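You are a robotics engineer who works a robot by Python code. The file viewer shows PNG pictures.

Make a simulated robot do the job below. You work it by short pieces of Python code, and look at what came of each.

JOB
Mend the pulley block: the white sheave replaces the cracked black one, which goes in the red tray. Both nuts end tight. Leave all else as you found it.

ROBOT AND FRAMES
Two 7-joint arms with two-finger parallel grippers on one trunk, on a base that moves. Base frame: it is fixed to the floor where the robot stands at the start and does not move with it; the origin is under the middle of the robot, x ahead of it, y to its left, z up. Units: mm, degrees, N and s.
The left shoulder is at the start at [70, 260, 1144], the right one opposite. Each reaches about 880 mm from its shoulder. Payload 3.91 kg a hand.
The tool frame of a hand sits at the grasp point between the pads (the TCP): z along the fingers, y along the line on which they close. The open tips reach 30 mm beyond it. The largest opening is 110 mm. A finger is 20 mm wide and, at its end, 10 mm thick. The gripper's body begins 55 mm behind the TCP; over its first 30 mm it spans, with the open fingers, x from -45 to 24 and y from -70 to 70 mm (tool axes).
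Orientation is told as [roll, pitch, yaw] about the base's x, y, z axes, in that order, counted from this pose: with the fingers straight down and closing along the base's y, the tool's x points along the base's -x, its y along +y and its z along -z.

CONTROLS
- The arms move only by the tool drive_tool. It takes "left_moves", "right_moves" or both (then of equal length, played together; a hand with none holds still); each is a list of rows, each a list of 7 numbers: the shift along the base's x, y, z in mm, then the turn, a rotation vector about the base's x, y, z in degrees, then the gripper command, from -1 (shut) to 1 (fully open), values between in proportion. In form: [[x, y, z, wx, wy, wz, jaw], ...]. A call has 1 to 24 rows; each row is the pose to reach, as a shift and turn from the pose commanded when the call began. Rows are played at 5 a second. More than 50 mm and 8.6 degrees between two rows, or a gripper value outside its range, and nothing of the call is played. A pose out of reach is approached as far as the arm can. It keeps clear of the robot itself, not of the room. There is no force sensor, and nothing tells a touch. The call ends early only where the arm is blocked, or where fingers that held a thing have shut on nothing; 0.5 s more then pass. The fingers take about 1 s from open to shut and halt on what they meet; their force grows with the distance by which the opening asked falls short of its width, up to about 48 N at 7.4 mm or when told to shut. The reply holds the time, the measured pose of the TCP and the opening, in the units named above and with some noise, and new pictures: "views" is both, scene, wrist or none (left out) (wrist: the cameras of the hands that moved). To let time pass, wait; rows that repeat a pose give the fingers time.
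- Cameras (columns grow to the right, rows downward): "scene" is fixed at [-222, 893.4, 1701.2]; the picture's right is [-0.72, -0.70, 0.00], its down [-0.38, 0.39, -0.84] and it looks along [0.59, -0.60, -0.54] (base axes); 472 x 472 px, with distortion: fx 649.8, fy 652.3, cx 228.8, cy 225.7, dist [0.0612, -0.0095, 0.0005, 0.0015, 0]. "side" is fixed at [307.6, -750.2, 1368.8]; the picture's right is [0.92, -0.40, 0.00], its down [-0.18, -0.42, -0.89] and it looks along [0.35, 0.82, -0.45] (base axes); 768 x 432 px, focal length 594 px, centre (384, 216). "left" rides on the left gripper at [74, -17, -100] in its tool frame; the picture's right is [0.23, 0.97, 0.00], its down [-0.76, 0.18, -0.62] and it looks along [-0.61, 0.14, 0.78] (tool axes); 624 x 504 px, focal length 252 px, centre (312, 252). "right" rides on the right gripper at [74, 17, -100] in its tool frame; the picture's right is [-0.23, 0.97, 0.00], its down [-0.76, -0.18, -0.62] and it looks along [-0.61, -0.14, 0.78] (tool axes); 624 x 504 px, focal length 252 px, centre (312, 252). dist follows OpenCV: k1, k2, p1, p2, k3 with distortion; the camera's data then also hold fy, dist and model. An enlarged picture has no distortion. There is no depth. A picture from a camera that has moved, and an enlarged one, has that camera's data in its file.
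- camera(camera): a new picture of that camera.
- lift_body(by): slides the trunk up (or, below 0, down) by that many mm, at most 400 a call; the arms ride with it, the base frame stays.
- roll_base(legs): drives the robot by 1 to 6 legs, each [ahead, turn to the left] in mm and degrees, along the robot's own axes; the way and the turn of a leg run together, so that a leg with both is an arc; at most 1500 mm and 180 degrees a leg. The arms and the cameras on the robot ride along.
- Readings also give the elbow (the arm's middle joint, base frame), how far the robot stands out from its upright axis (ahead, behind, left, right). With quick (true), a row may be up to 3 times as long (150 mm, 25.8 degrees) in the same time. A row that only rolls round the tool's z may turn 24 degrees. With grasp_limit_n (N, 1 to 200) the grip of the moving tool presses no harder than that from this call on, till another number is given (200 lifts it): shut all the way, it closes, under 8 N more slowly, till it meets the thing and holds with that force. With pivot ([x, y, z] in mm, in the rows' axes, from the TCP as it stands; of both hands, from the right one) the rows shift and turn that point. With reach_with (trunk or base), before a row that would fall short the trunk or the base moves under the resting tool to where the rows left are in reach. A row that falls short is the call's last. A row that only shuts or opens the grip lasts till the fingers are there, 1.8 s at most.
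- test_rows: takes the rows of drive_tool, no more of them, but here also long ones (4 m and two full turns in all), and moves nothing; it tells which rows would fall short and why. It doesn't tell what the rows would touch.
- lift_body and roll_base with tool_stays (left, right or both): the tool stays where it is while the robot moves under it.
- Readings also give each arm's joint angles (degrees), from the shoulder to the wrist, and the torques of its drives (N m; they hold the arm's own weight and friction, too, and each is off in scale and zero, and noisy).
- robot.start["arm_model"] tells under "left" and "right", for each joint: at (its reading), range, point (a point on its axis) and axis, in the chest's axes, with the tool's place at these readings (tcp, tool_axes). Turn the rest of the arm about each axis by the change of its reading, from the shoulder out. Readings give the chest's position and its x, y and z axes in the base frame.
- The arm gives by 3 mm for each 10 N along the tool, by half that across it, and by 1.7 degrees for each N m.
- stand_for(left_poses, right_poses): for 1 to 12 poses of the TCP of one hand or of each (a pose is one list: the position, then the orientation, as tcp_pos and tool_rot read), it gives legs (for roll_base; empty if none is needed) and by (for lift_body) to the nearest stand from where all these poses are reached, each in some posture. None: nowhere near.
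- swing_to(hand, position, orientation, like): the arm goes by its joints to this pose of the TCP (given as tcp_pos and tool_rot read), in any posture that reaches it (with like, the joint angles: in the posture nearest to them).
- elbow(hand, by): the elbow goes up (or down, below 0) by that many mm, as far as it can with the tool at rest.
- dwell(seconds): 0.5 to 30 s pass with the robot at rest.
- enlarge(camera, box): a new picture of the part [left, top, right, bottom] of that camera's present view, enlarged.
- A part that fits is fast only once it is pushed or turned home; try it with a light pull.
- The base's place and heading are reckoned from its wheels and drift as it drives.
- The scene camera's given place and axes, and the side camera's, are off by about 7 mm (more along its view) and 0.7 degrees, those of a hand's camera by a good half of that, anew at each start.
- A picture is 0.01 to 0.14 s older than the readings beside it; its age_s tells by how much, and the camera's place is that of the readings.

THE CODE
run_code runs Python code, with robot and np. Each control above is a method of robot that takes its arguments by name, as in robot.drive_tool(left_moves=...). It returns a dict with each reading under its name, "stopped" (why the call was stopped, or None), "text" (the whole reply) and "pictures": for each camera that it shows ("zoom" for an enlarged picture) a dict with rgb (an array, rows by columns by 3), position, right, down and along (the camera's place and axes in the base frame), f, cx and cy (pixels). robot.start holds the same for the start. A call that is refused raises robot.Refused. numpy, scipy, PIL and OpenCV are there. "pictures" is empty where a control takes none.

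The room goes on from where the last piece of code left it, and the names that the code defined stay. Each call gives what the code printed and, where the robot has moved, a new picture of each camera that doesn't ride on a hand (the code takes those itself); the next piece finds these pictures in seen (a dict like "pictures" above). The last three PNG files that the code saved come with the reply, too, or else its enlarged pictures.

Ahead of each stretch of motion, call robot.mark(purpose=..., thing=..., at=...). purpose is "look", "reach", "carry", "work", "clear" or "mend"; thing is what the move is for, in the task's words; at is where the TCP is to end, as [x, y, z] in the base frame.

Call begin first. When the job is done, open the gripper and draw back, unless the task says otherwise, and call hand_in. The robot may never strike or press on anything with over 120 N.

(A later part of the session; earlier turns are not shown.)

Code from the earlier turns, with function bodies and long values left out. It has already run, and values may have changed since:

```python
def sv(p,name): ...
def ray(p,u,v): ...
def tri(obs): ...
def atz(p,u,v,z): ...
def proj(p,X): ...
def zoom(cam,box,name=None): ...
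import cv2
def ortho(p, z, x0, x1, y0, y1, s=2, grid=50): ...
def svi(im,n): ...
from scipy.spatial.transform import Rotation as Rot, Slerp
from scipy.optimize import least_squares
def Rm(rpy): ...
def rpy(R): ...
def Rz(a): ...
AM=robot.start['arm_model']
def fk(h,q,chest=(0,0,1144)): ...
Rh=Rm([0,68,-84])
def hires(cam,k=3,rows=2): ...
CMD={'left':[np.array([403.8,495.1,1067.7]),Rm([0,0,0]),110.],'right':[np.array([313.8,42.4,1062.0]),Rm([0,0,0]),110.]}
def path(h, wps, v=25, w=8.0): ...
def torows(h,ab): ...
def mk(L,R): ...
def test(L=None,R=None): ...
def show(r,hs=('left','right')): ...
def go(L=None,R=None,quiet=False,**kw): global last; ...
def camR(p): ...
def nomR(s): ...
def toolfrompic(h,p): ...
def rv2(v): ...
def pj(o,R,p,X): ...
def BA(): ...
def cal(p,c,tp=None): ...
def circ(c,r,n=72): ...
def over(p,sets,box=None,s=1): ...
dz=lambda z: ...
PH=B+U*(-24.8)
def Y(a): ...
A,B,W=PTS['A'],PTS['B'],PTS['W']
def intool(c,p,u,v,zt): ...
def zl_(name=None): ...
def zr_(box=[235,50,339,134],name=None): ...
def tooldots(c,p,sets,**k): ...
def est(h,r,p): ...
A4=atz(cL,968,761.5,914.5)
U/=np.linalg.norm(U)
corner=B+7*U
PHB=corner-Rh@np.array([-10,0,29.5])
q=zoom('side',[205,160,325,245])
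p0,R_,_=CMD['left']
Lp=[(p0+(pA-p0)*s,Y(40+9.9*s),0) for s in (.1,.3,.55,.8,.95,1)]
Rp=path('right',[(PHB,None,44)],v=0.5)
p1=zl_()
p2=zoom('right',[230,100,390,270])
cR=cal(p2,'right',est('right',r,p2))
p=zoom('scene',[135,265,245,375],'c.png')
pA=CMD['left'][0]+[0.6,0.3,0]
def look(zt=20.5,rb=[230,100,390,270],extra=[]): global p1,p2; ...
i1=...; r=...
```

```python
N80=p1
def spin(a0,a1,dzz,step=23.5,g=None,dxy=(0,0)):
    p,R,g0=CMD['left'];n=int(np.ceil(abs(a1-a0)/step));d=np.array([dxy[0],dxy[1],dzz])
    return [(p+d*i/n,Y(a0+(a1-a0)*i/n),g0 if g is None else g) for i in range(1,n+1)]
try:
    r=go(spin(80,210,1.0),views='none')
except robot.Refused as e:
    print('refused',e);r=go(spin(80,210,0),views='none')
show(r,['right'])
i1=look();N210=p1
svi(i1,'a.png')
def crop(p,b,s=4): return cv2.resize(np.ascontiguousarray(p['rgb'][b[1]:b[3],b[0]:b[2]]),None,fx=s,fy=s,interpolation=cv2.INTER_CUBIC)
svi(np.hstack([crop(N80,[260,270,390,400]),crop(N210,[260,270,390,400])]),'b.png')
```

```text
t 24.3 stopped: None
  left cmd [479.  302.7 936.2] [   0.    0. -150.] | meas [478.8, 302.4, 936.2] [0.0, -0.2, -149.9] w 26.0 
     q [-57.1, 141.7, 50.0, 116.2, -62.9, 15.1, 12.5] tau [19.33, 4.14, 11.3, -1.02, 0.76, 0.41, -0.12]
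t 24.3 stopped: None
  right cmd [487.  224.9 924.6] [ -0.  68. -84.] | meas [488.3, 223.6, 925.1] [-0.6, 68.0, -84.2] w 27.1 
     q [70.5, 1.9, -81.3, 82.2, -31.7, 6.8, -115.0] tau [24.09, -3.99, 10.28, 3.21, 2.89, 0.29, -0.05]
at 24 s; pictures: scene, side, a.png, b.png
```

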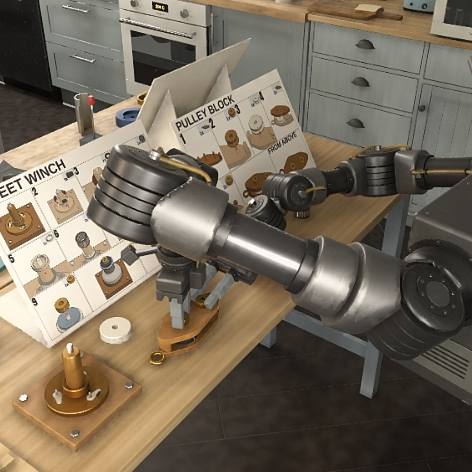

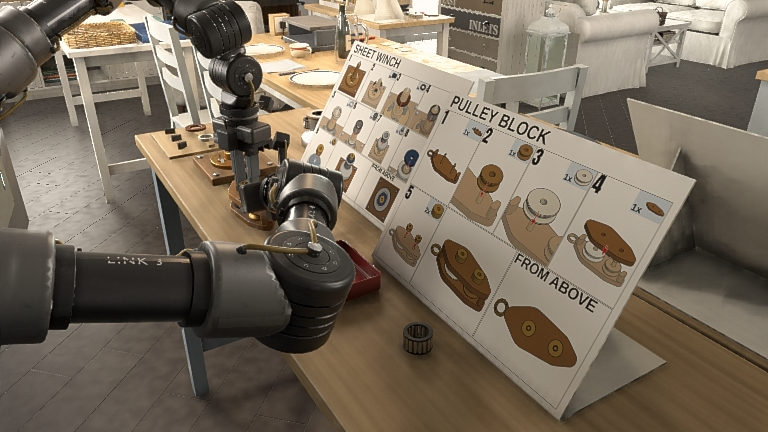

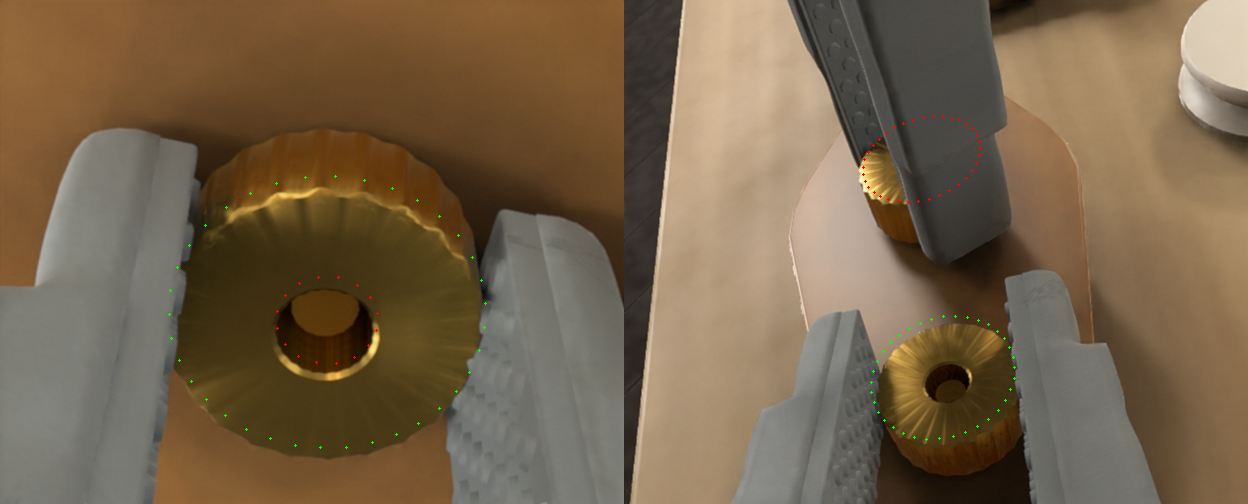

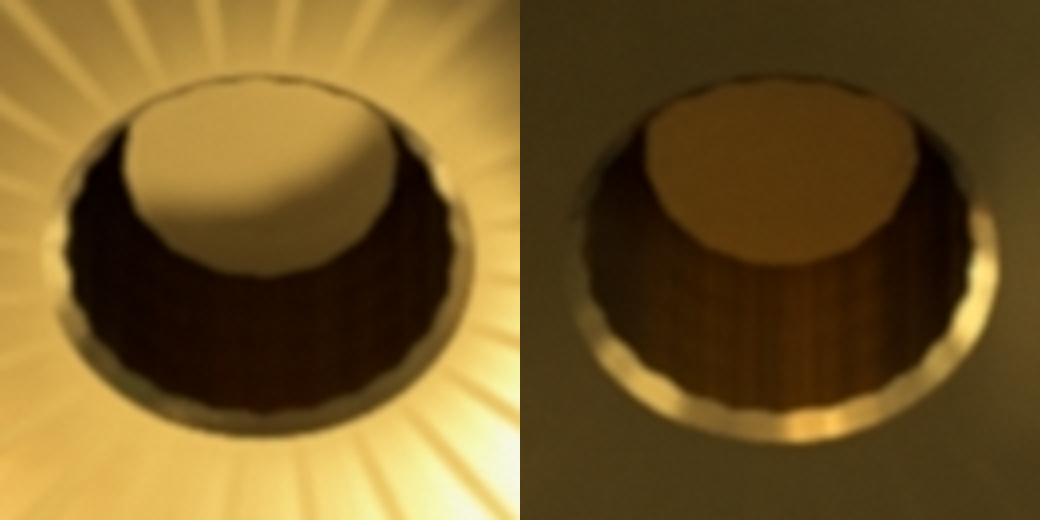

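```python
r=go(spin(210,360,2.0),views='none')
show(r,['right'])
i1=look();N360=p1
svi(i1,'a.png')
svi(np.hstack([crop(N,[260,270,390,400]) for N in (N80,N210,N360)]),'b.png')
```

```text
t 26.3 stopped: None
  left cmd [479.  302.7 938.2] [ 0.  0. -0.] | meas [477.1, 303.0, 937.4] [0.2, 0.3, 0.2] w 26.0 
     q [-59.7, 140.3, 54.7, 116.2, -67.1, 14.3, 162.2] tau [20.73, 2.76, 11.76, -2.0, 0.36, 0.04, -0.13]
t 26.3 stopped: None
  right cmd [487.  224.9 924.6] [ -0.  68. -84.] | meas [488.6, 223.8, 925.4] [-0.9, 67.9, -84.8] w 27.1 
     q [70.5, 1.9, -81.3, 82.2, -31.7, 6.6, -114.8] tau [23.75, -4.72, 8.95, 3.45, 2.11, 0.63, -0.23]
at 26 s; pictures: scene, side, a.png, b.png
```

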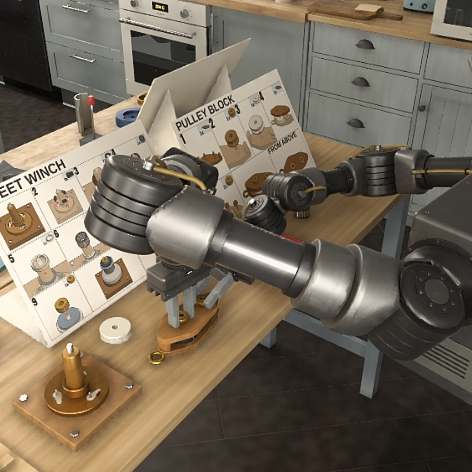

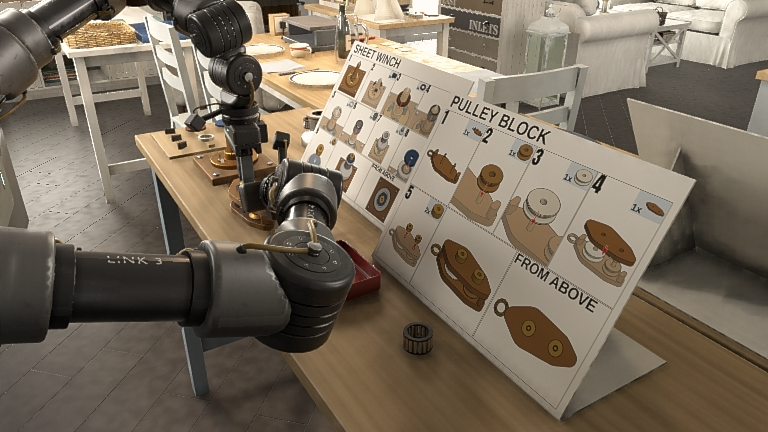

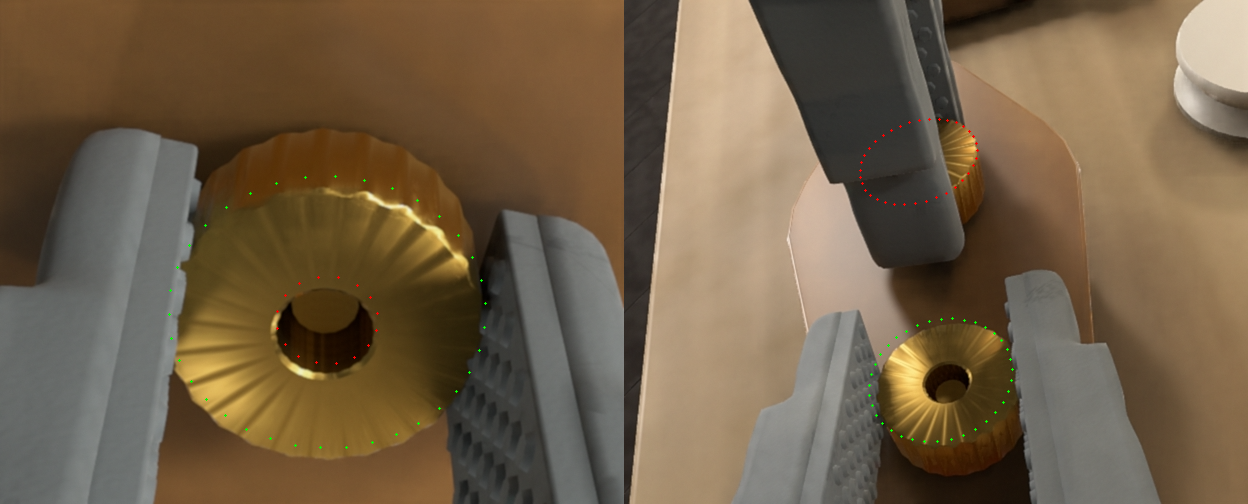

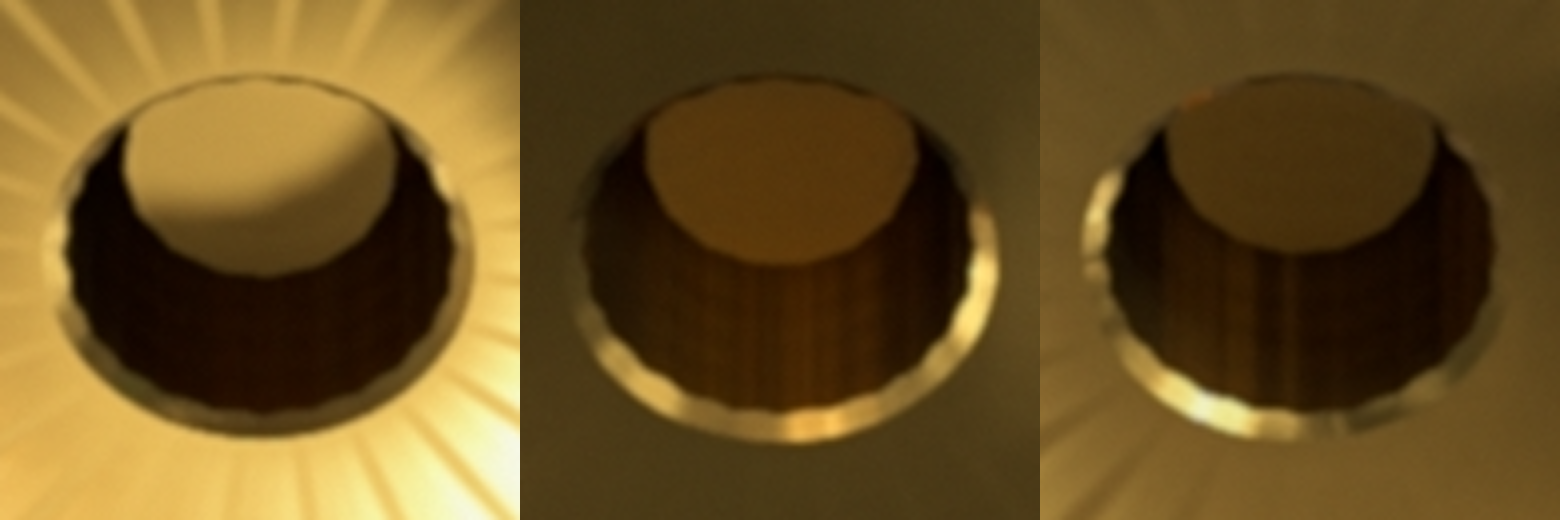

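```python
def rewind(a0,a1,dzz,dxy=(0,0),op=39):
    p,R,_=CMD['left']
    rows=[(p,R,op)]+spin(a0,a1,dzz,g=op,dxy=dxy)
    rows.append((rows[-1][0],rows[-1][1],0));return rows
r=go(rewind(360,36,-2.0),views='none')
i0=look();Na=p1
assert 24<r['left_grip_width']<29
r=go(spin(36,360,3.1),views='none')
show(r,['right'])
i1=look();Nb=p1
svi(np.vstack([i0,i1]),'a.png')
svi(np.hstack([crop(N,[260,260,390,400]) for N in (N360,Na,Nb)]),'b.png')
```

```text
t 30.6 stopped: None
  left cmd [479.  302.7 936.2] [ 0.  0. 36.] | meas [477.9, 301.9, 936.5] [0.0, 0.1, 36.0] w 26.6 
     q [-51.0, 146.6, 37.8, 117.1, -51.5, 16.7, -159.5] tau [19.56, 2.94, 9.25, -2.34, 0.34, 0.08, -0.02]
t 33.9 stopped: None
  left cmd [479.  302.7 939.3] [ 0.  0. -0.] | meas [478.7, 302.2, 939.0] [0.3, -0.1, -0.1] w 26.6 
     q [-59.0, 140.5, 53.9, 116.4, -66.4, 14.2, 162.3] tau [20.94, 3.84, 11.57, -1.61, 0.17, 0.27, -0.11]
t 33.9 stopped: None
  right cmd [487.  224.9 924.6] [ -0.  68. -84.] | meas [488.1, 224.0, 925.3] [-0.3, 68.1, -84.1] w 27.1 
     q [70.4, 1.9, -81.4, 82.3, -31.6, 6.6, -115.1] tau [23.0, -3.51, 9.57, 3.54, 2.23, 0.41, -0.14]
at 34 s; pictures: scene, side, a.png, b.png
```

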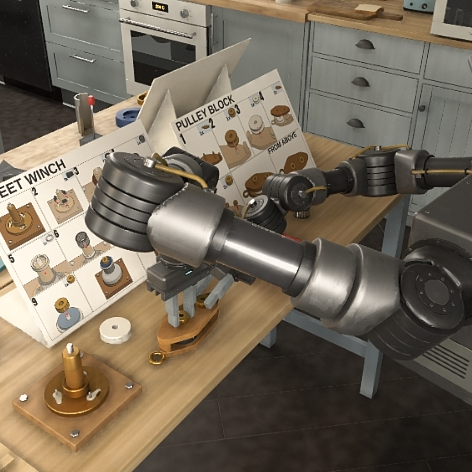

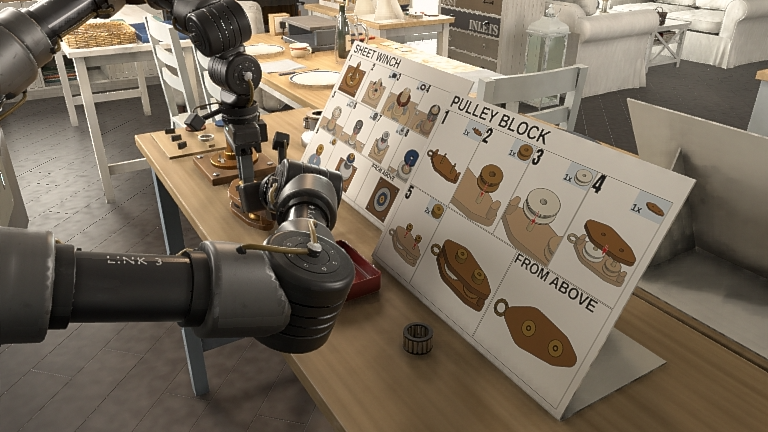

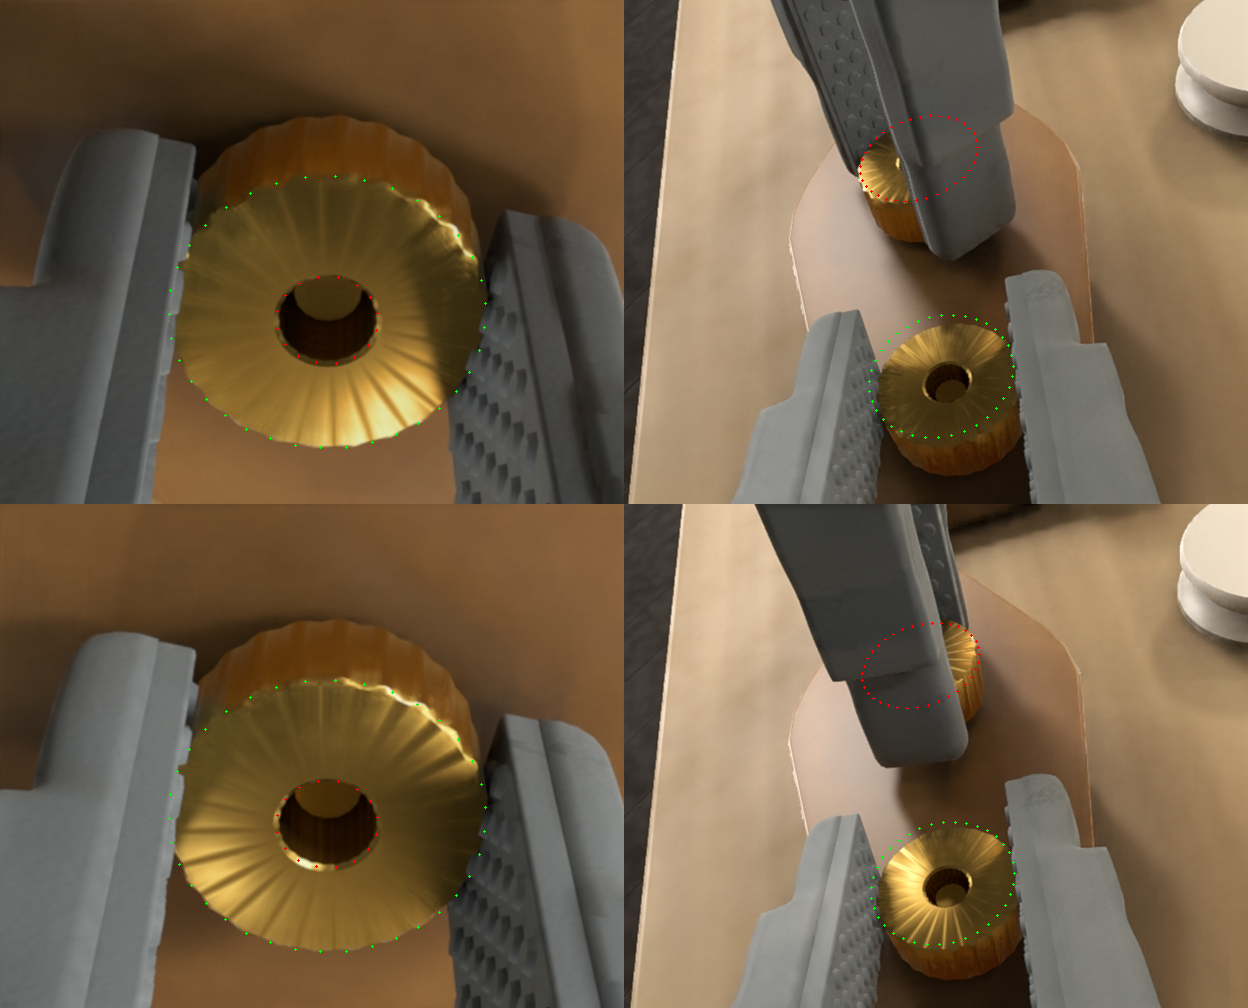

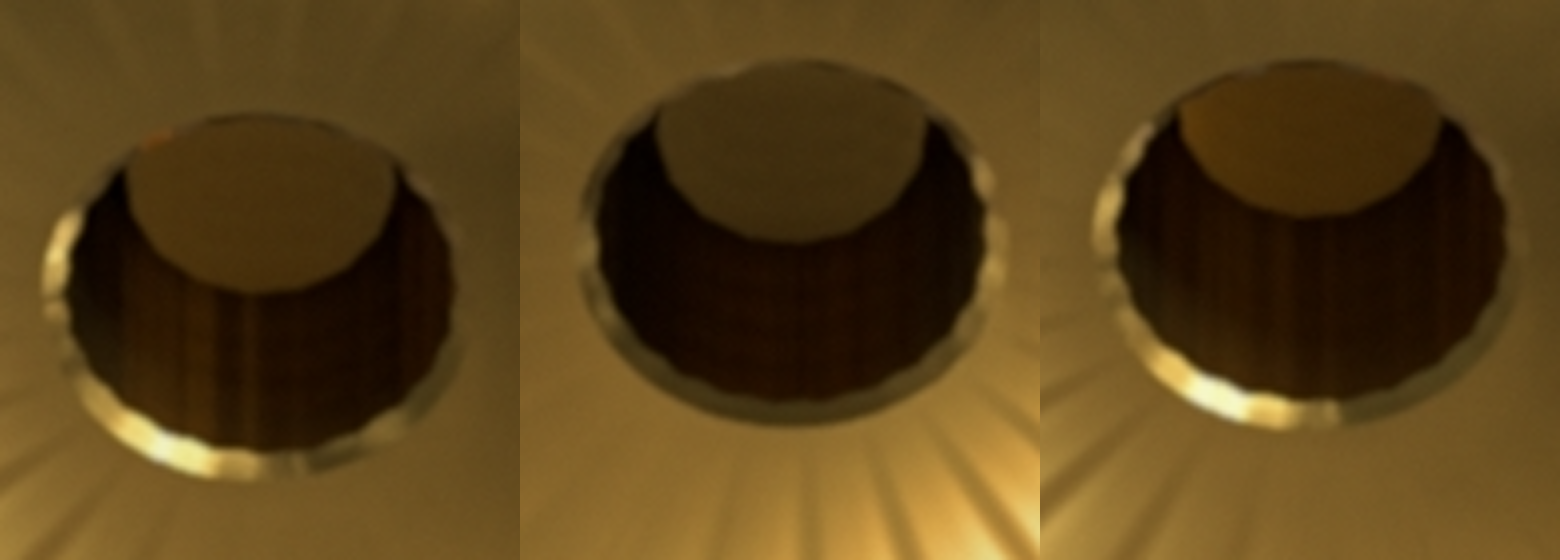

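```python
r=go(rewind(360,36,-2.3),views='none')
i0=look();Na=p1
assert 24<r['left_grip_width']<29
r=go(spin(36,360,3.1),views='none')
show(r,['right'])
i1=look();Nb=p1
svi(np.vstack([i0,i1]),'a.png')
svi(np.hstack([crop(N,[260,260,390,400]) for N in (Na,Nb)]),'b.png')
```

```text
t 38.4 stopped: None
  left cmd [479.  302.7 937. ] [ 0.  0. 36.] | meas [475.9, 302.3, 937.0] [0.1, -0.1, 35.9] w 26.8 
     q [-52.1, 145.5, 40.6, 117.1, -54.3, 16.4, -159.9] tau [18.86, 3.2, 8.85, -2.16, 0.19, 0.08, -0.08]
t 41.7 stopped: None
  left cmd [479.  302.7 940.1] [ 0.  0. -0.] | meas [477.4, 302.2, 939.8] [0.4, 0.0, -0.2] w 26.8 
     q [-58.6, 140.7, 53.7, 116.4, -66.3, 14.6, 162.3] tau [20.9, 3.32, 10.91, -3.24, -0.06, -0.16, -0.06]
t 41.7 stopped: None
  right cmd [487.  224.9 924.6] [ -0.  68. -84.] | meas [488.3, 224.0, 925.6] [-0.4, 68.0, -84.4] w 27.1 
     q [70.5, 1.9, -81.3, 82.4, -31.6, 6.3, -114.9] tau [22.38, -3.82, 8.8, 3.78, 1.81, 0.76, -0.18]
at 42 s; pictures: scene, side, a.png, b.png
```

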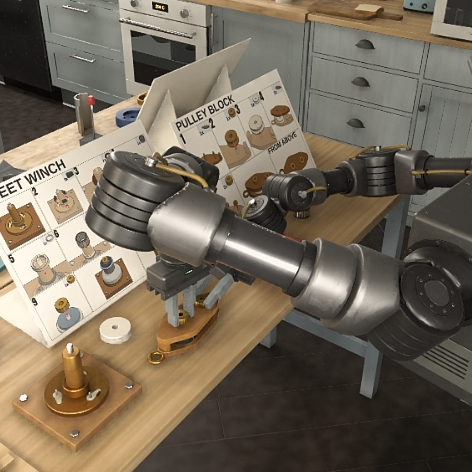

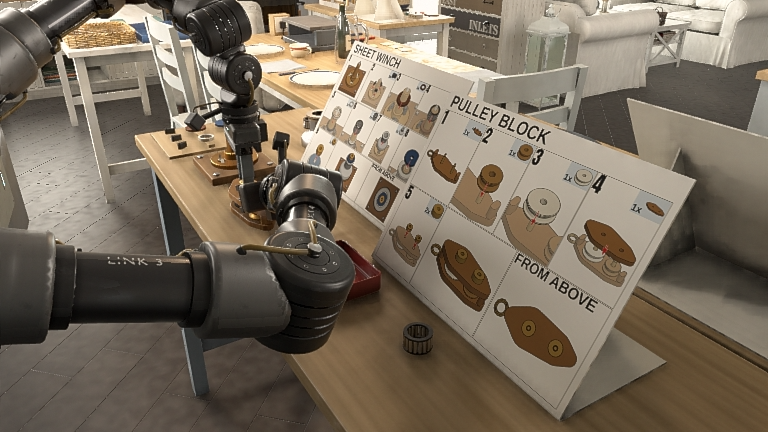

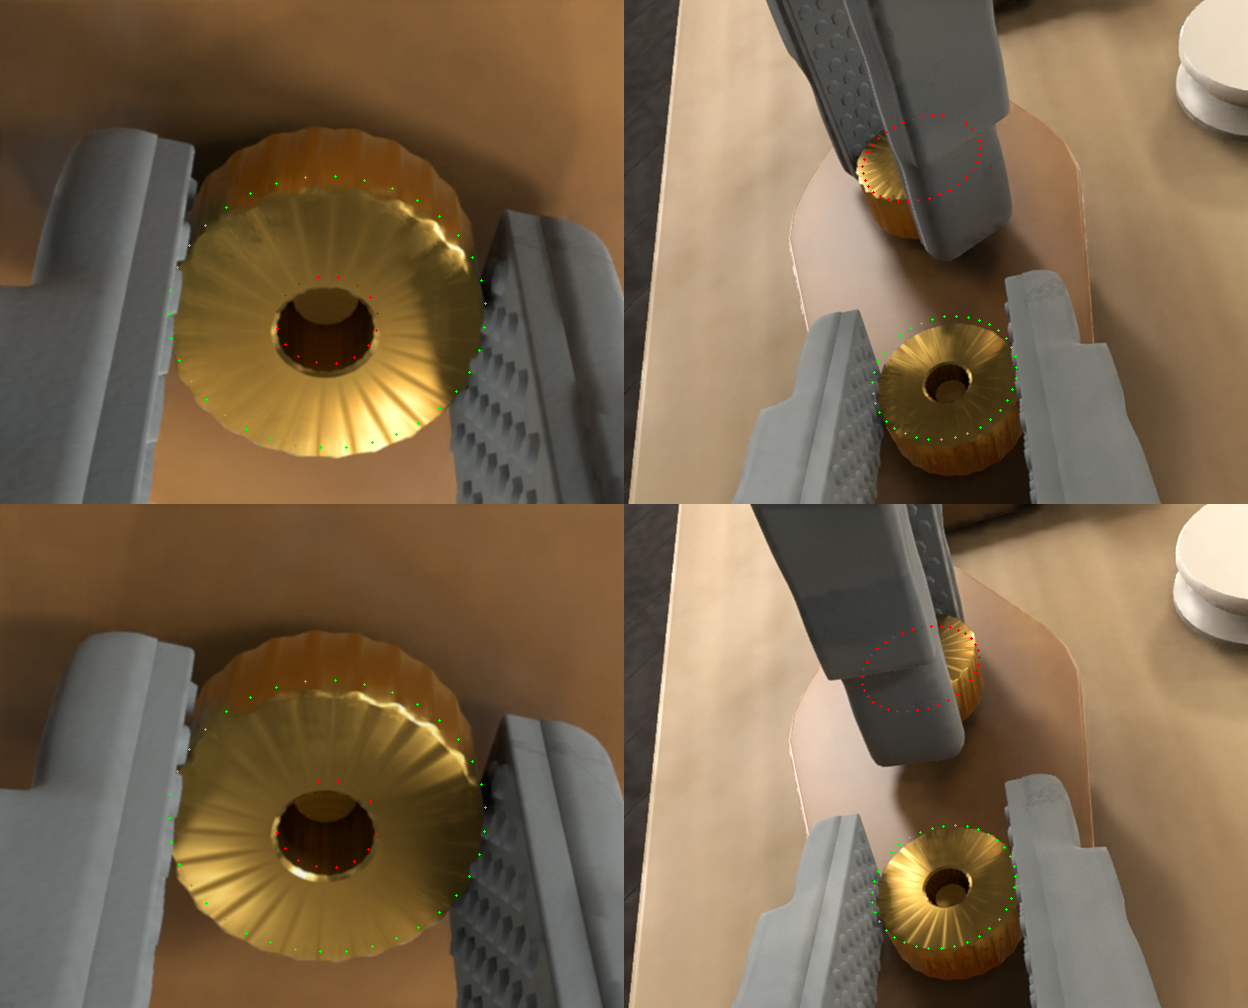

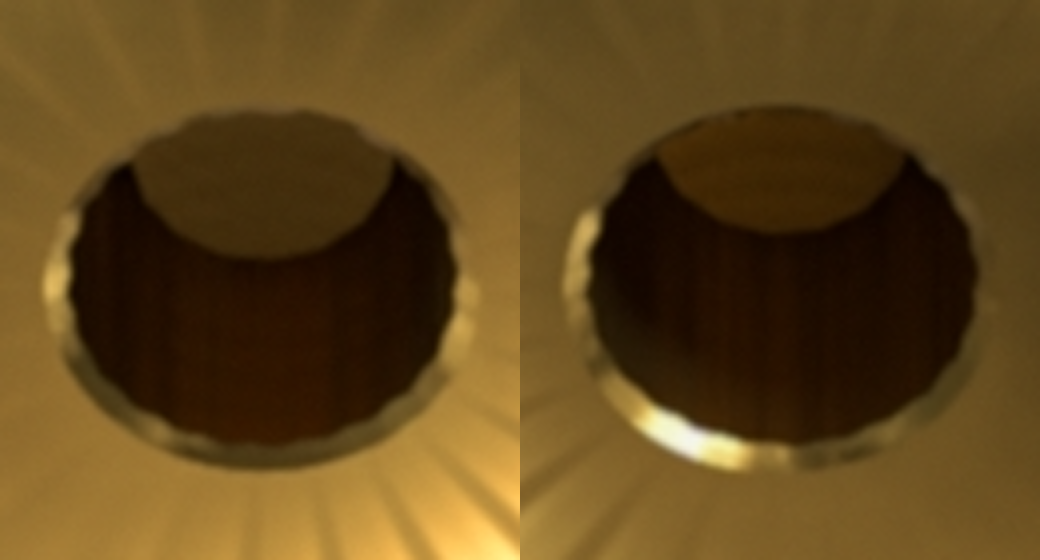

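```python
r=go(rewind(360,36,-1.8,dxy=(0.3,0.2)),views='none')
i0=look();Na=p1
assert 24<r['left_grip_width']<29
r=go(spin(36,360,3.1),views='none')
show(r,['right'])
i1=look();Nb=p1
svi(np.vstack([i0,i1]),'a.png')
svi(np.hstack([crop(N,[260,260,390,400]) for N in (Na,Nb)]),'b.png')
```

```text
t 46.2 stopped: None
  left cmd [479.3 302.9 938.3] [ 0.  0. 36.] | meas [478.1, 303.2, 939.2] [0.0, -0.2, 35.8] w 26.9 
     q [-51.6, 145.6, 40.0, 117.1, -53.8, 16.3, -159.9] tau [18.45, 3.23, 8.73, -1.45, 0.47, 0.17, -0.05]
t 49.5 stopped: None
  left cmd [479.3 302.9 941.4] [ 0.  0. -0.] | meas [478.1, 303.0, 940.8] [0.1, 0.0, -0.1] w 26.9 
     q [-59.5, 140.0, 55.4, 116.1, -67.6, 14.5, 161.9] tau [20.6, 3.6, 10.99, -2.93, -0.06, 0.01, -0.1]
t 49.5 stopped: None
  right cmd [487.  224.9 924.6] [ -0.  68. -84.] | meas [488.1, 223.8, 925.2] [-0.6, 68.1, -84.5] w 27.1 
     q [70.3, 1.9, -81.3, 82.3, -31.5, 6.5, -115.0] tau [24.19, -4.29, 9.38, 3.51, 2.02, 0.74, -0.12]
at 50 s; pictures: scene, side, a.png, b.png
```

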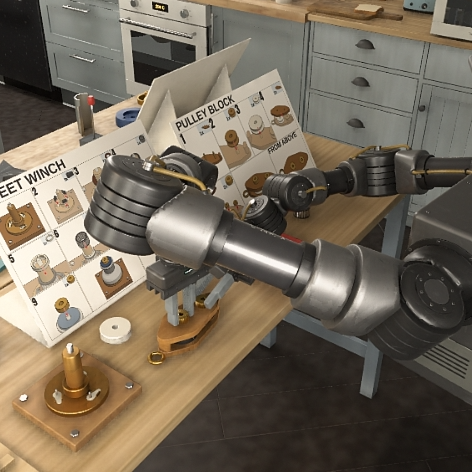

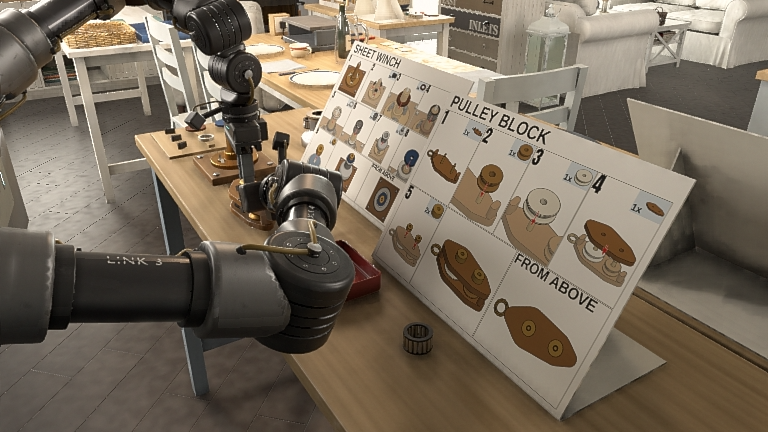

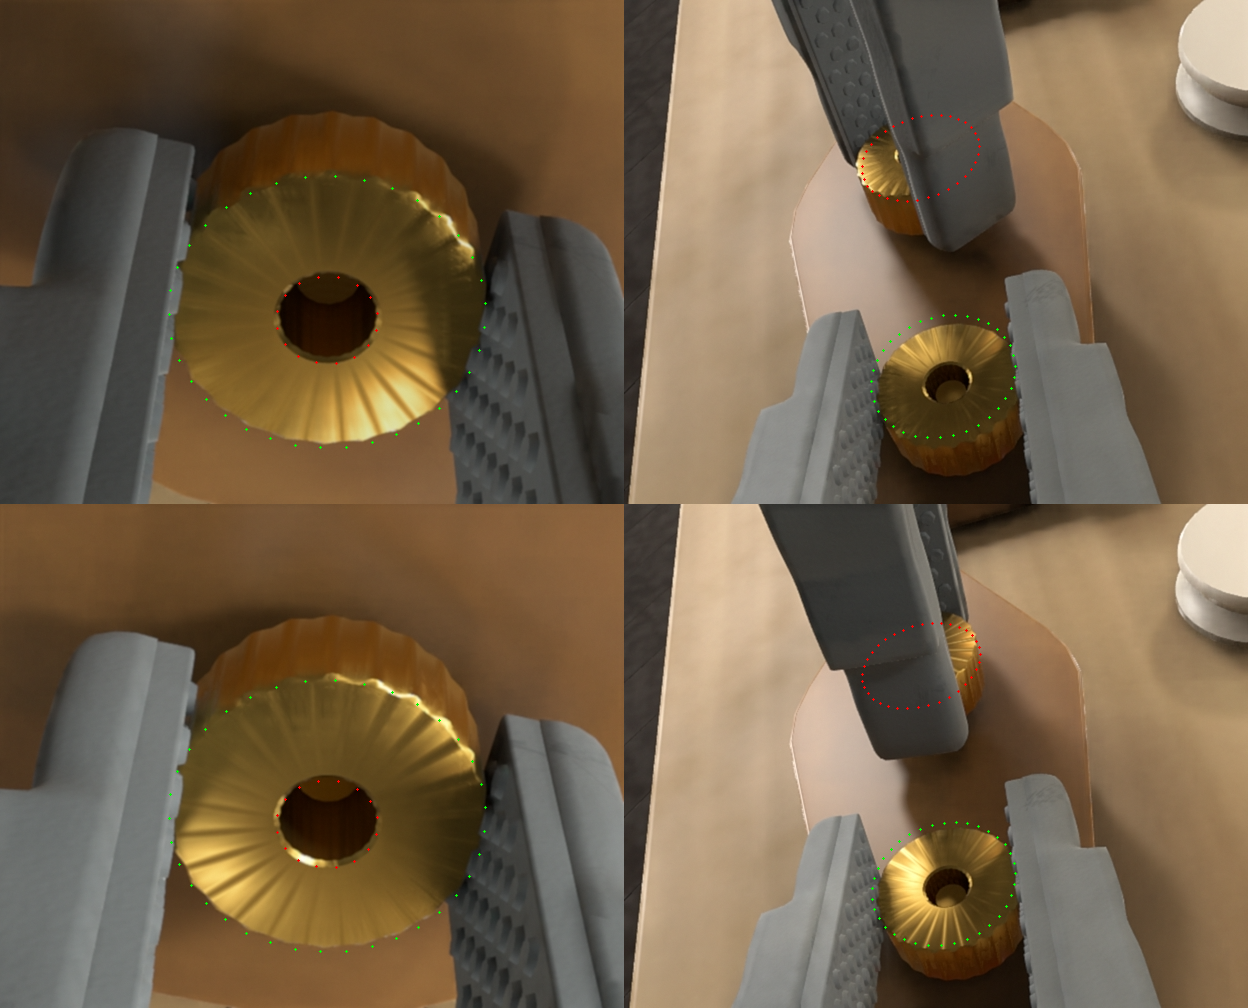

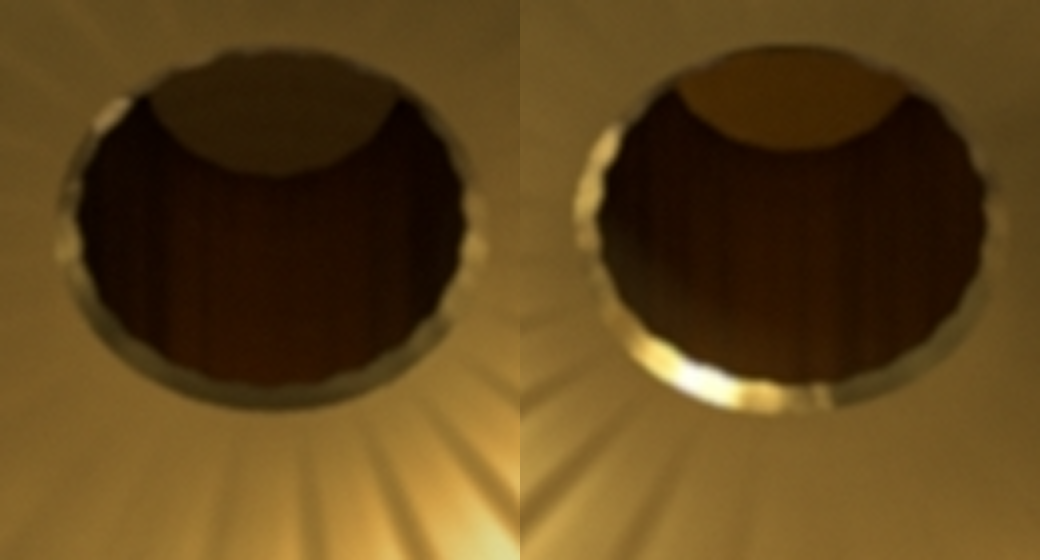

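```python
r=go(rewind(360,36,-2.3),views='none')
i0=look();Na=p1
assert 24<r['left_grip_width']<29
r=go(spin(36,360,3.1),views='none')
show(r,['right'])
i1=look();Nb=p1
svi(np.vstack([i0,i1]),'a.png')
svi(np.hstack([crop(N,[260,260,390,400]) for N in (Na,Nb)]),'b.png')
```

```text
t 54.3 stopped: None
  left cmd [479.3 302.9 939.1] [ 0.  0. 36.] | meas [478.1, 302.5, 938.8] [0.2, 0.0, 35.9] w 26.3 
     q [-51.4, 146.0, 39.4, 116.8, -53.2, 17.0, -160.0] tau [18.8, 3.61, 9.14, -2.79, 0.42, -0.08, -0.11]
t 57.5 stopped: None
  left cmd [479.3 302.9 942.2] [ 0.  0. -0.] | meas [479.3, 302.8, 941.4] [0.0, 0.0, 0.3] w 26.3 
     q [-59.3, 140.1, 55.3, 115.9, -67.6, 14.8, 162.1] tau [18.63, 3.46, 9.58, -2.23, 0.02, 0.07, -0.18]
t 57.5 stopped: None
  right cmd [487.  224.9 924.6] [ -0.  68. -84.] | meas [488.1, 223.8, 924.8] [-0.4, 68.0, -84.2] w 27.1 
     q [70.4, 1.9, -81.4, 82.3, -31.6, 6.4, -115.0] tau [25.12, -5.07, 10.2, 3.72, 2.7, 0.61, -0.11]
at 58 s; pictures: scene, side, a.png, b.png
```

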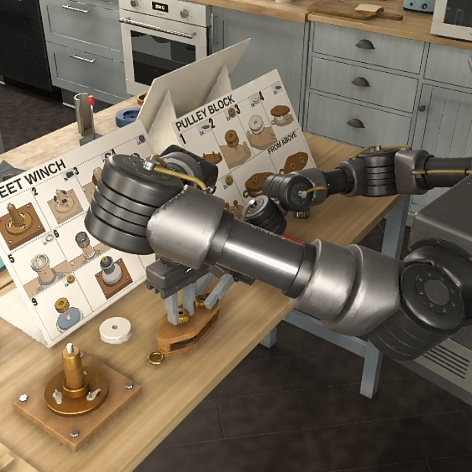

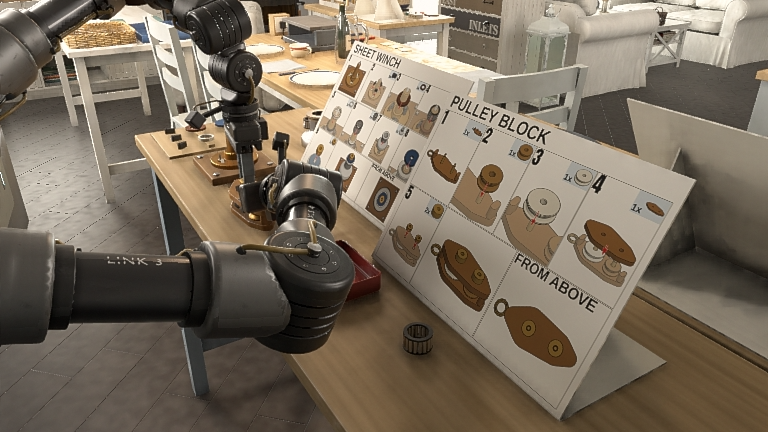

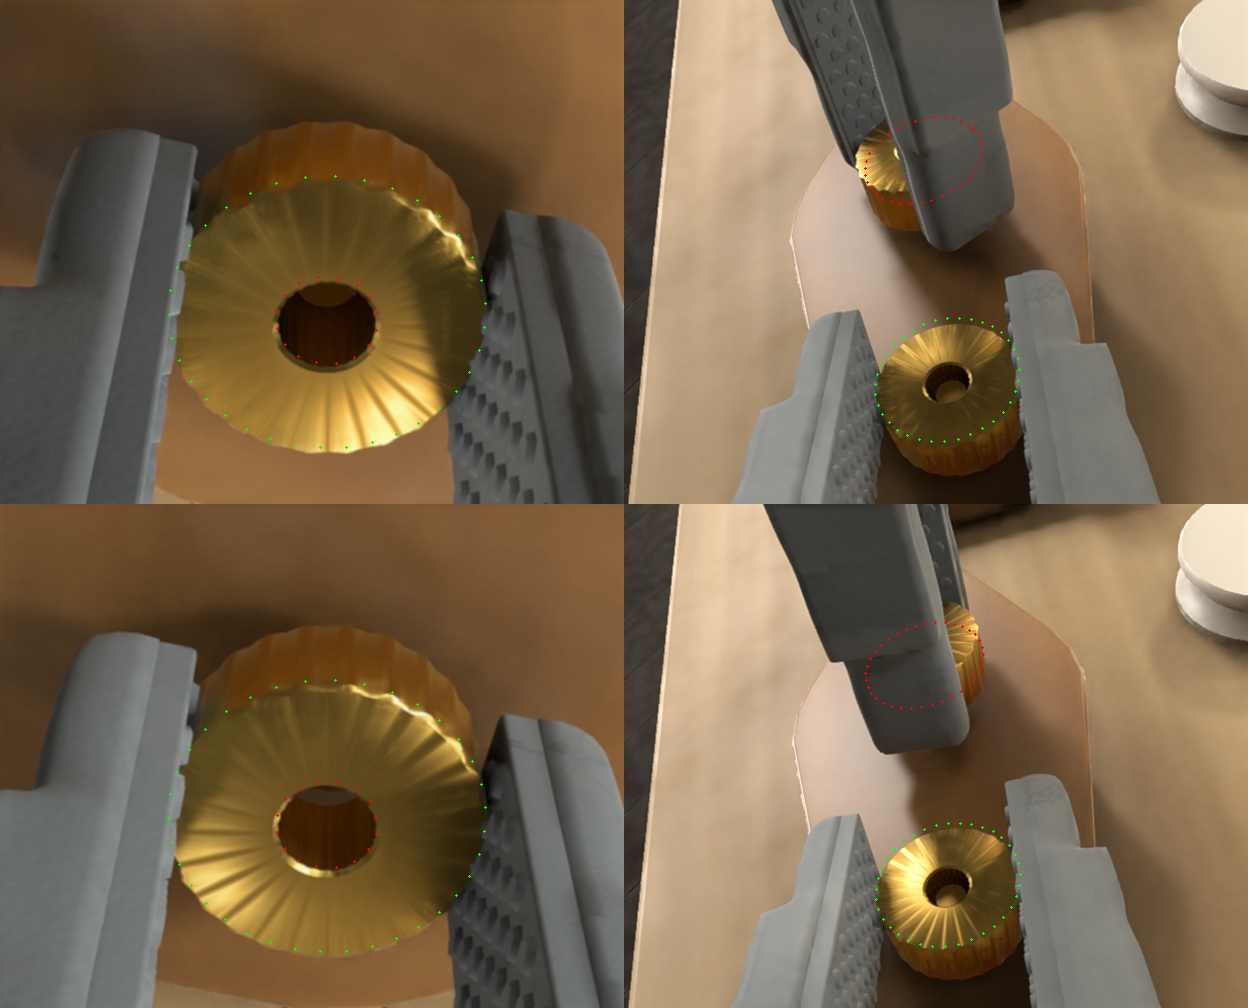

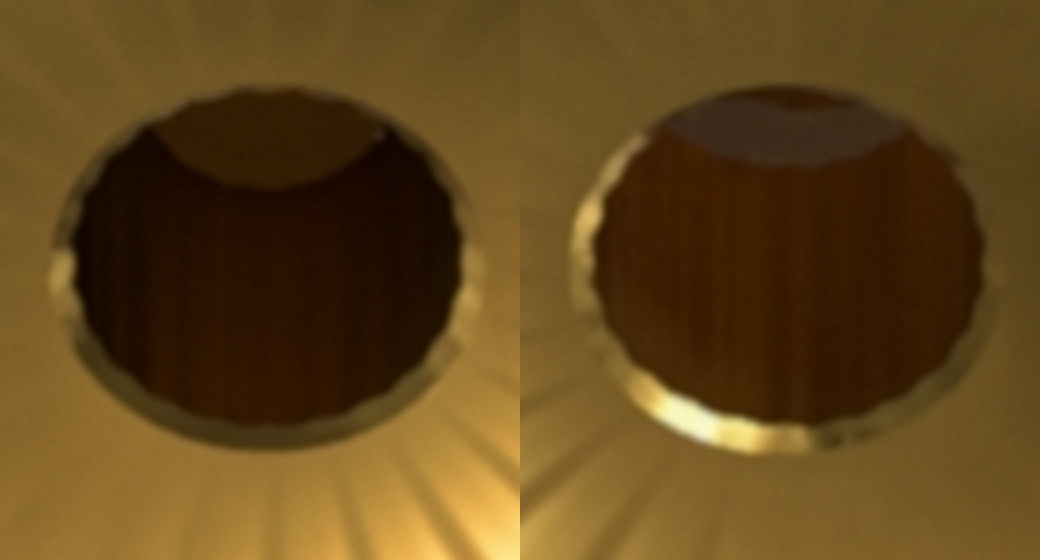

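```python
def ease(s): return 0.5*s+0.5*(3*s*s-2*s**3)
def bez(P,t):
    P=[np.array(p,float) for p in P]
    while len(P)>1:P=[a+(b-a)*t for a,b in zip(P,P[1:])]
    return P[0]
def hop(p1,a0,a1,n,h0,h1,g1=None,t0=0.05,t1=0.9,stiff=False):
    p0,_,g0=CMD['left'];p1=np.array(p1,float);g1=g0 if g1 is None else g1;out=[]
    P=[p0,p0+dz(h0),p1+dz(h1),p1] if not stiff else [p0,p0+dz(h0*.6),p0+dz(h0),p1+dz(h1),p1+dz(h1*.6),p1]
    for i in range(1,n+1):
        t=ease(i/n);s=np.clip((i/n-t0)/(t1-t0),0,1)
        out.append((bez(P,t),Y(a0+(a1-a0)*s),g0+(g1-g0)*s))
    return out
def curve(h,P,R1,n,g1=None,t0=0,t1=1):
    p0,R0_,g0=CMD[h];g1=g0 if g1 is None else g1;rv=Rot.from_matrix(R1@R0_.T).as_rotvec(degrees=True);out=[]
    for i in range(1,n+1):
        s=np.clip((i/n-t0)/(t1-t0),0,1);out.append((bez([p0]+list(P),ease(i/n)),rv2(rv*s)@R0_,g0+(g1-g0)*s))
    return out
NA=np.array([562,308,892.4])
Lp=hop(NA,360,200,16,45,105)
Rs=Rm([0,84,-170]);print(Rs)
def studpose(S,past=7,zc=903.8,R=None):
    R=Rs if R is None else R
    d=R[:,2].copy();d[2]=0;d/=np.linalg.norm(d);c=np.array([S[0],S[1],zc])+d*past
    return c-R@np.array([-10,0,29.5])
PSA=studpose(A);print(PSA)
pre=studpose(A,-10,914)
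Rp=[(PHB,Rh,40)]+[(a,b,40-10*i/14) for i,(a,b,c) in enumerate(curve('right',[PHB+[0,-12,40],pre+[-15,-20,35],pre],Rs,15,t0=0.12))]
print(test(Lp,Rp))
print(test(None,Rp+[(PSA,Rs,30),(studpose(B),Rs,30)]))
# lean of the winch board
print(tri([(cal(seen['side'],'side'),356,41),(cal(robot.start['pictures']['side'],'side'),356,41)]) if 0 else '')
cs=cal(robot.start['pictures']['side'],'side');o,d=ray(cs,356,41);e=np.array([-0.14,0.99,0]);print(o+d*((np.array([632,488,860])-o)@e)/(d@e))
```

```text
[[ 0.10294044  0.17364818  0.97941287]
 [ 0.01815118 -0.98480775  0.17269691]
 [ 0.9945219   0.         -0.10452846]]
[457.73050002 299.20235818 916.82880862]
left hand would fall short: row 16 (row 16: joint 1, 2 at its end (1 is at the shoulder); short by 12.0 mm and 0.0 degrees; another posture of the arm reaches the last pose; with reach_with the robot looks for a place from which the rows are in reach)
right hand would fall short: row 13, 14, 15, 16 (row 13: joint 2 at its end (1 is at the shoulder); short by 6.0 mm and 5.0 degrees; no clear posture reaches the last pose from here; it does with the tool turned by [3.0, 1.0, 30.0] degrees about the base axes; with reach_with the robot looks for a place from which the rows are in reach)
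right hand would fall short: row 13, 14, 15, 16, 17, 18 (row 13: joint 2 at its end (1 is at the shoulder); short by 6.0 mm and 5.0 degrees; the last pose is in reach with the trunk moved by -100.0 mm; with reach_with the robot looks for a place from which the rows are in reach)

[ 782.37647848  509.26536059 1122.51809457]
at 58 s; pictures: scene, side
```

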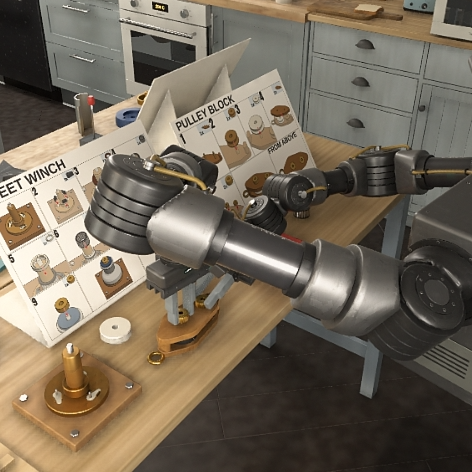

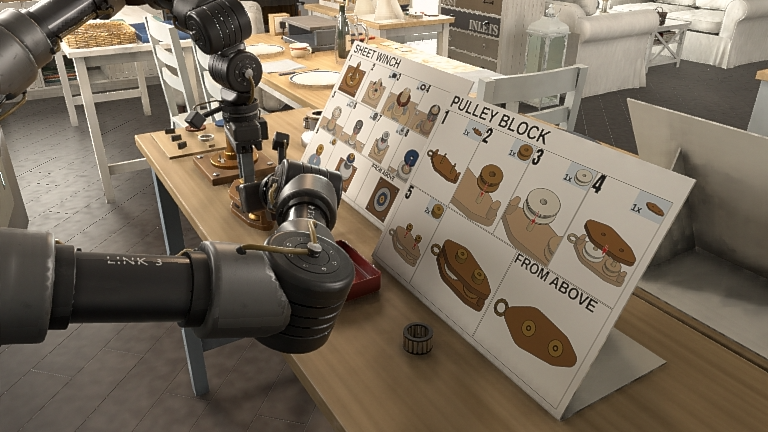

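```python
def ik(h,p,R,q0,cz=1144,ret=False):
    lo,hi=np.array(AM[h]['range']).T;q0=np.clip(q0,lo+.5,hi-.5)
    def f(q):
        a,b,J=fk(h,q,(0,0,cz));m=np.minimum(q-lo,hi-q)
        return np.r_[a-p,Rot.from_matrix(b@R.T).as_rotvec(degrees=True)*3,0.02*np.maximum(0,20-m),1e-4*(q-q0)]
    s=least_squares(f,q0,bounds=(lo,hi),max_nfev=150);q=s.x
    return q.round(0),round(float(np.linalg.norm(s.fun[:6])),1),round(float(np.minimum(q-lo,hi-q).min()),1),fk(h,q,(0,0,cz))[2][3].round(0)
qL=np.array([-55,142,47,116,-60,15,0.]);qR=np.array(last['right_joint angles'])
for cz in (1144,1090,1040,990):
    print('chest',cz)
    for n,p in (('B',[485,241,934]),('A low',[478,303,903]),('nutpark',[562,308,892]),('nutpark2',[612,290,892]),('W',[577,380,892]),('cheek',[590,200,892]),('cheek2',[590,250,892]),('near',[410,385,892])):
        print('  L',n,*ik('left',np.array(p),Y(200),qL,cz))
    for ph in (30,35,40):
        R=Rm([0,84,ph-180]);print('  R',ph,*ik('right',studpose(A,5,R=R),R,qR,cz))
```

```text
chest 1144
  L B [-66. 147.  63. 114. -70.  13.   9.] 0.0 0.0 [ 378.  443. 1269.]
  L A low [-59. 144.  44. 116. -57.  11.   3.] 0.0 3.5 [ 353.  467. 1288.]
  L nutpark [-66. 147.  48.  96. -58.  17.  -9.] 5.8 0.0 [ 380.  447. 1259.]
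  L nutpark2 [-66. 147.  47.  92. -51.  17. -11.] 33.6 0.0 [ 380.  447. 1259.]
  L W [-64. 146.  38.  88. -54.  23. -19.] 0.0 0.9 [ 371.  455. 1267.]
  L cheek [-66. 147.  52. 103. -47.  11.  -0.] 60.2 0.0 [ 380.  445. 1261.]
  L cheek2 [-66. 147.  50.  98. -51.  14.  -5.] 38.8 0.0 [ 380.  446. 1260.]
  L near [-50. 131.  31. 126. -55.   5.  -4.] 0.0 15.9 [ 285.  536. 1290.]
  R 30 [  44.  -23.  -99.   79.   64.  -51. -163.] 5.3 0.0 [299. -84. 897.]
  R 35 [  50.  -21. -104.   81.   60.  -54. -153.] 0.0 2.3 [328. -98. 918.]
  R 40 [  48.  -17.  -98.   85.   50.  -50. -152.] 0.0 6.1 [ 328. -121.  902.]
chest 1090
  L B [-59. 147.  65. 114. -73.  20.   8.] 0.0 0.0 [ 362.  442. 1250.]
  L A low [-55. 142.  51. 116. -64.  17.   2.] 0.0 5.5 [ 335.  477. 1254.]
  L nutpark [-63. 147.  55.  94. -68.  21. -12.] 0.0 0.0 [ 374.  445. 1223.]
  L nutpark2 [-66. 147.  58.  88. -66.  19. -16.] 23.7 0.0 [ 379.  444. 1210.]
  L W [-59. 145.  42.  87. -62.  26. -22.] 0.0 2.1 [ 358.  460. 1235.]
  L cheek [-66. 147.  62. 100. -59.  15.  -2.] 49.0 0.0 [ 379.  443. 1212.]
  L cheek2 [-66. 147.  61.  95. -65.  17.  -8.] 28.3 0.0 [ 379.  443. 1212.]
  L near [-45. 128.  39. 127. -64.  13.  -4.] 0.0 16.6 [ 261.  548. 1248.]
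  R 30 [  83.  -23. -113.   91.   15.  -83.  -85.] 7.5 0.0 [ 403.  -86. 1035.]
  R 35 [  59.  -22. -105.   87.   62.  -64. -152.] 0.0 1.1 [356. -92. 906.]
  R 40 [  59.  -18. -101.   91.   50.  -60. -146.] 0.0 5.3 [ 367. -117.  902.]
chest 1040
  L B [-55. 147.  69. 112. -78.  26.   6.] 0.0 0.0 [ 349.  442. 1222.]
  L A low [-49. 142.  52. 115. -68.  24.   1.] 0.0 5.2 [ 317.  475. 1232.]
  L nutpark [-60. 147.  58.  92. -75.  25. -15.] 0.0 0.0 [ 364.  444. 1194.]
  L nutpark2 [-66. 147.  68.  84. -78.  20. -20.] 20.8 0.0 [ 379.  442. 1165.]
  L W [-54. 146.  42.  86. -67.  31. -24.] 0.0 1.0 [ 347.  454. 1212.]
  L cheek [-66. 147.  72.  97. -70.  17.  -4.] 44.6 0.0 [ 378.  441. 1167.]
  L cheek2 [-66. 147.  71.  92. -77.  19. -11.] 24.8 0.0 [ 378.  441. 1166.]
  L near [-36. 130.  37. 127. -65.  21.  -5.] 0.0 17.2 [ 239.  539. 1233.]
  R 30 [  85.  -23. -105.   93.    4.  -86.  -82.] 0.0 0.3 [ 405.  -87. 1002.]
  R 35 [  85.  -20. -108.   95.   15.  -81.  -91.] 0.0 2.7 [ 412. -101. 1001.]
  R 40 [  78.  -17. -106.   96.   32.  -73. -113.] 0.0 5.7 [ 413. -119.  959.]
chest 990
  L B [-51. 147.  73. 108. -84.  32.   2.] 2.8 0.0 [ 336.  441. 1191.]
  L A low [-42. 143.  51. 113. -70.  31.  -1.] 0.0 3.7 [ 298.  467. 1212.]
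  L nutpark [-58. 147.  65.  89. -84.  27. -19.] 1.2 0.0 [ 358.  442. 1157.]
  L nutpark2 [-64. 147.  73.  81. -84.  21. -23.] 24.4 0.0 [ 372.  441. 1131.]
  L W [-51. 147.  45.  82. -74.  34. -29.] 0.0 0.0 [ 339.  447. 1181.]
  L cheek [-66. 147.  81.  94. -80.  18.  -6.] 45.5 0.0 [ 377.  440. 1122.]
  L cheek2 [-64. 147.  77.  89. -84.  20. -14.] 27.3 0.0 [ 374.  440. 1128.]
  L near [-28. 132.  35. 125. -67.  29.  -6.] 0.0 14.7 [ 218.  528. 1215.]
  R 30 [ 84. -22. -95.  95.   1. -87. -89.] 0.0 1.4 [408. -93. 951.]
  R 35 [ 84. -19. -96.  97.   4. -81. -92.] 0.0 4.2 [ 416. -109.  950.]
  R 40 [ 83. -16. -95.  99.   7. -76. -97.] 0.0 6.9 [ 421. -126.  941.]
at 58 s; pictures: none, as the robot has not moved
```

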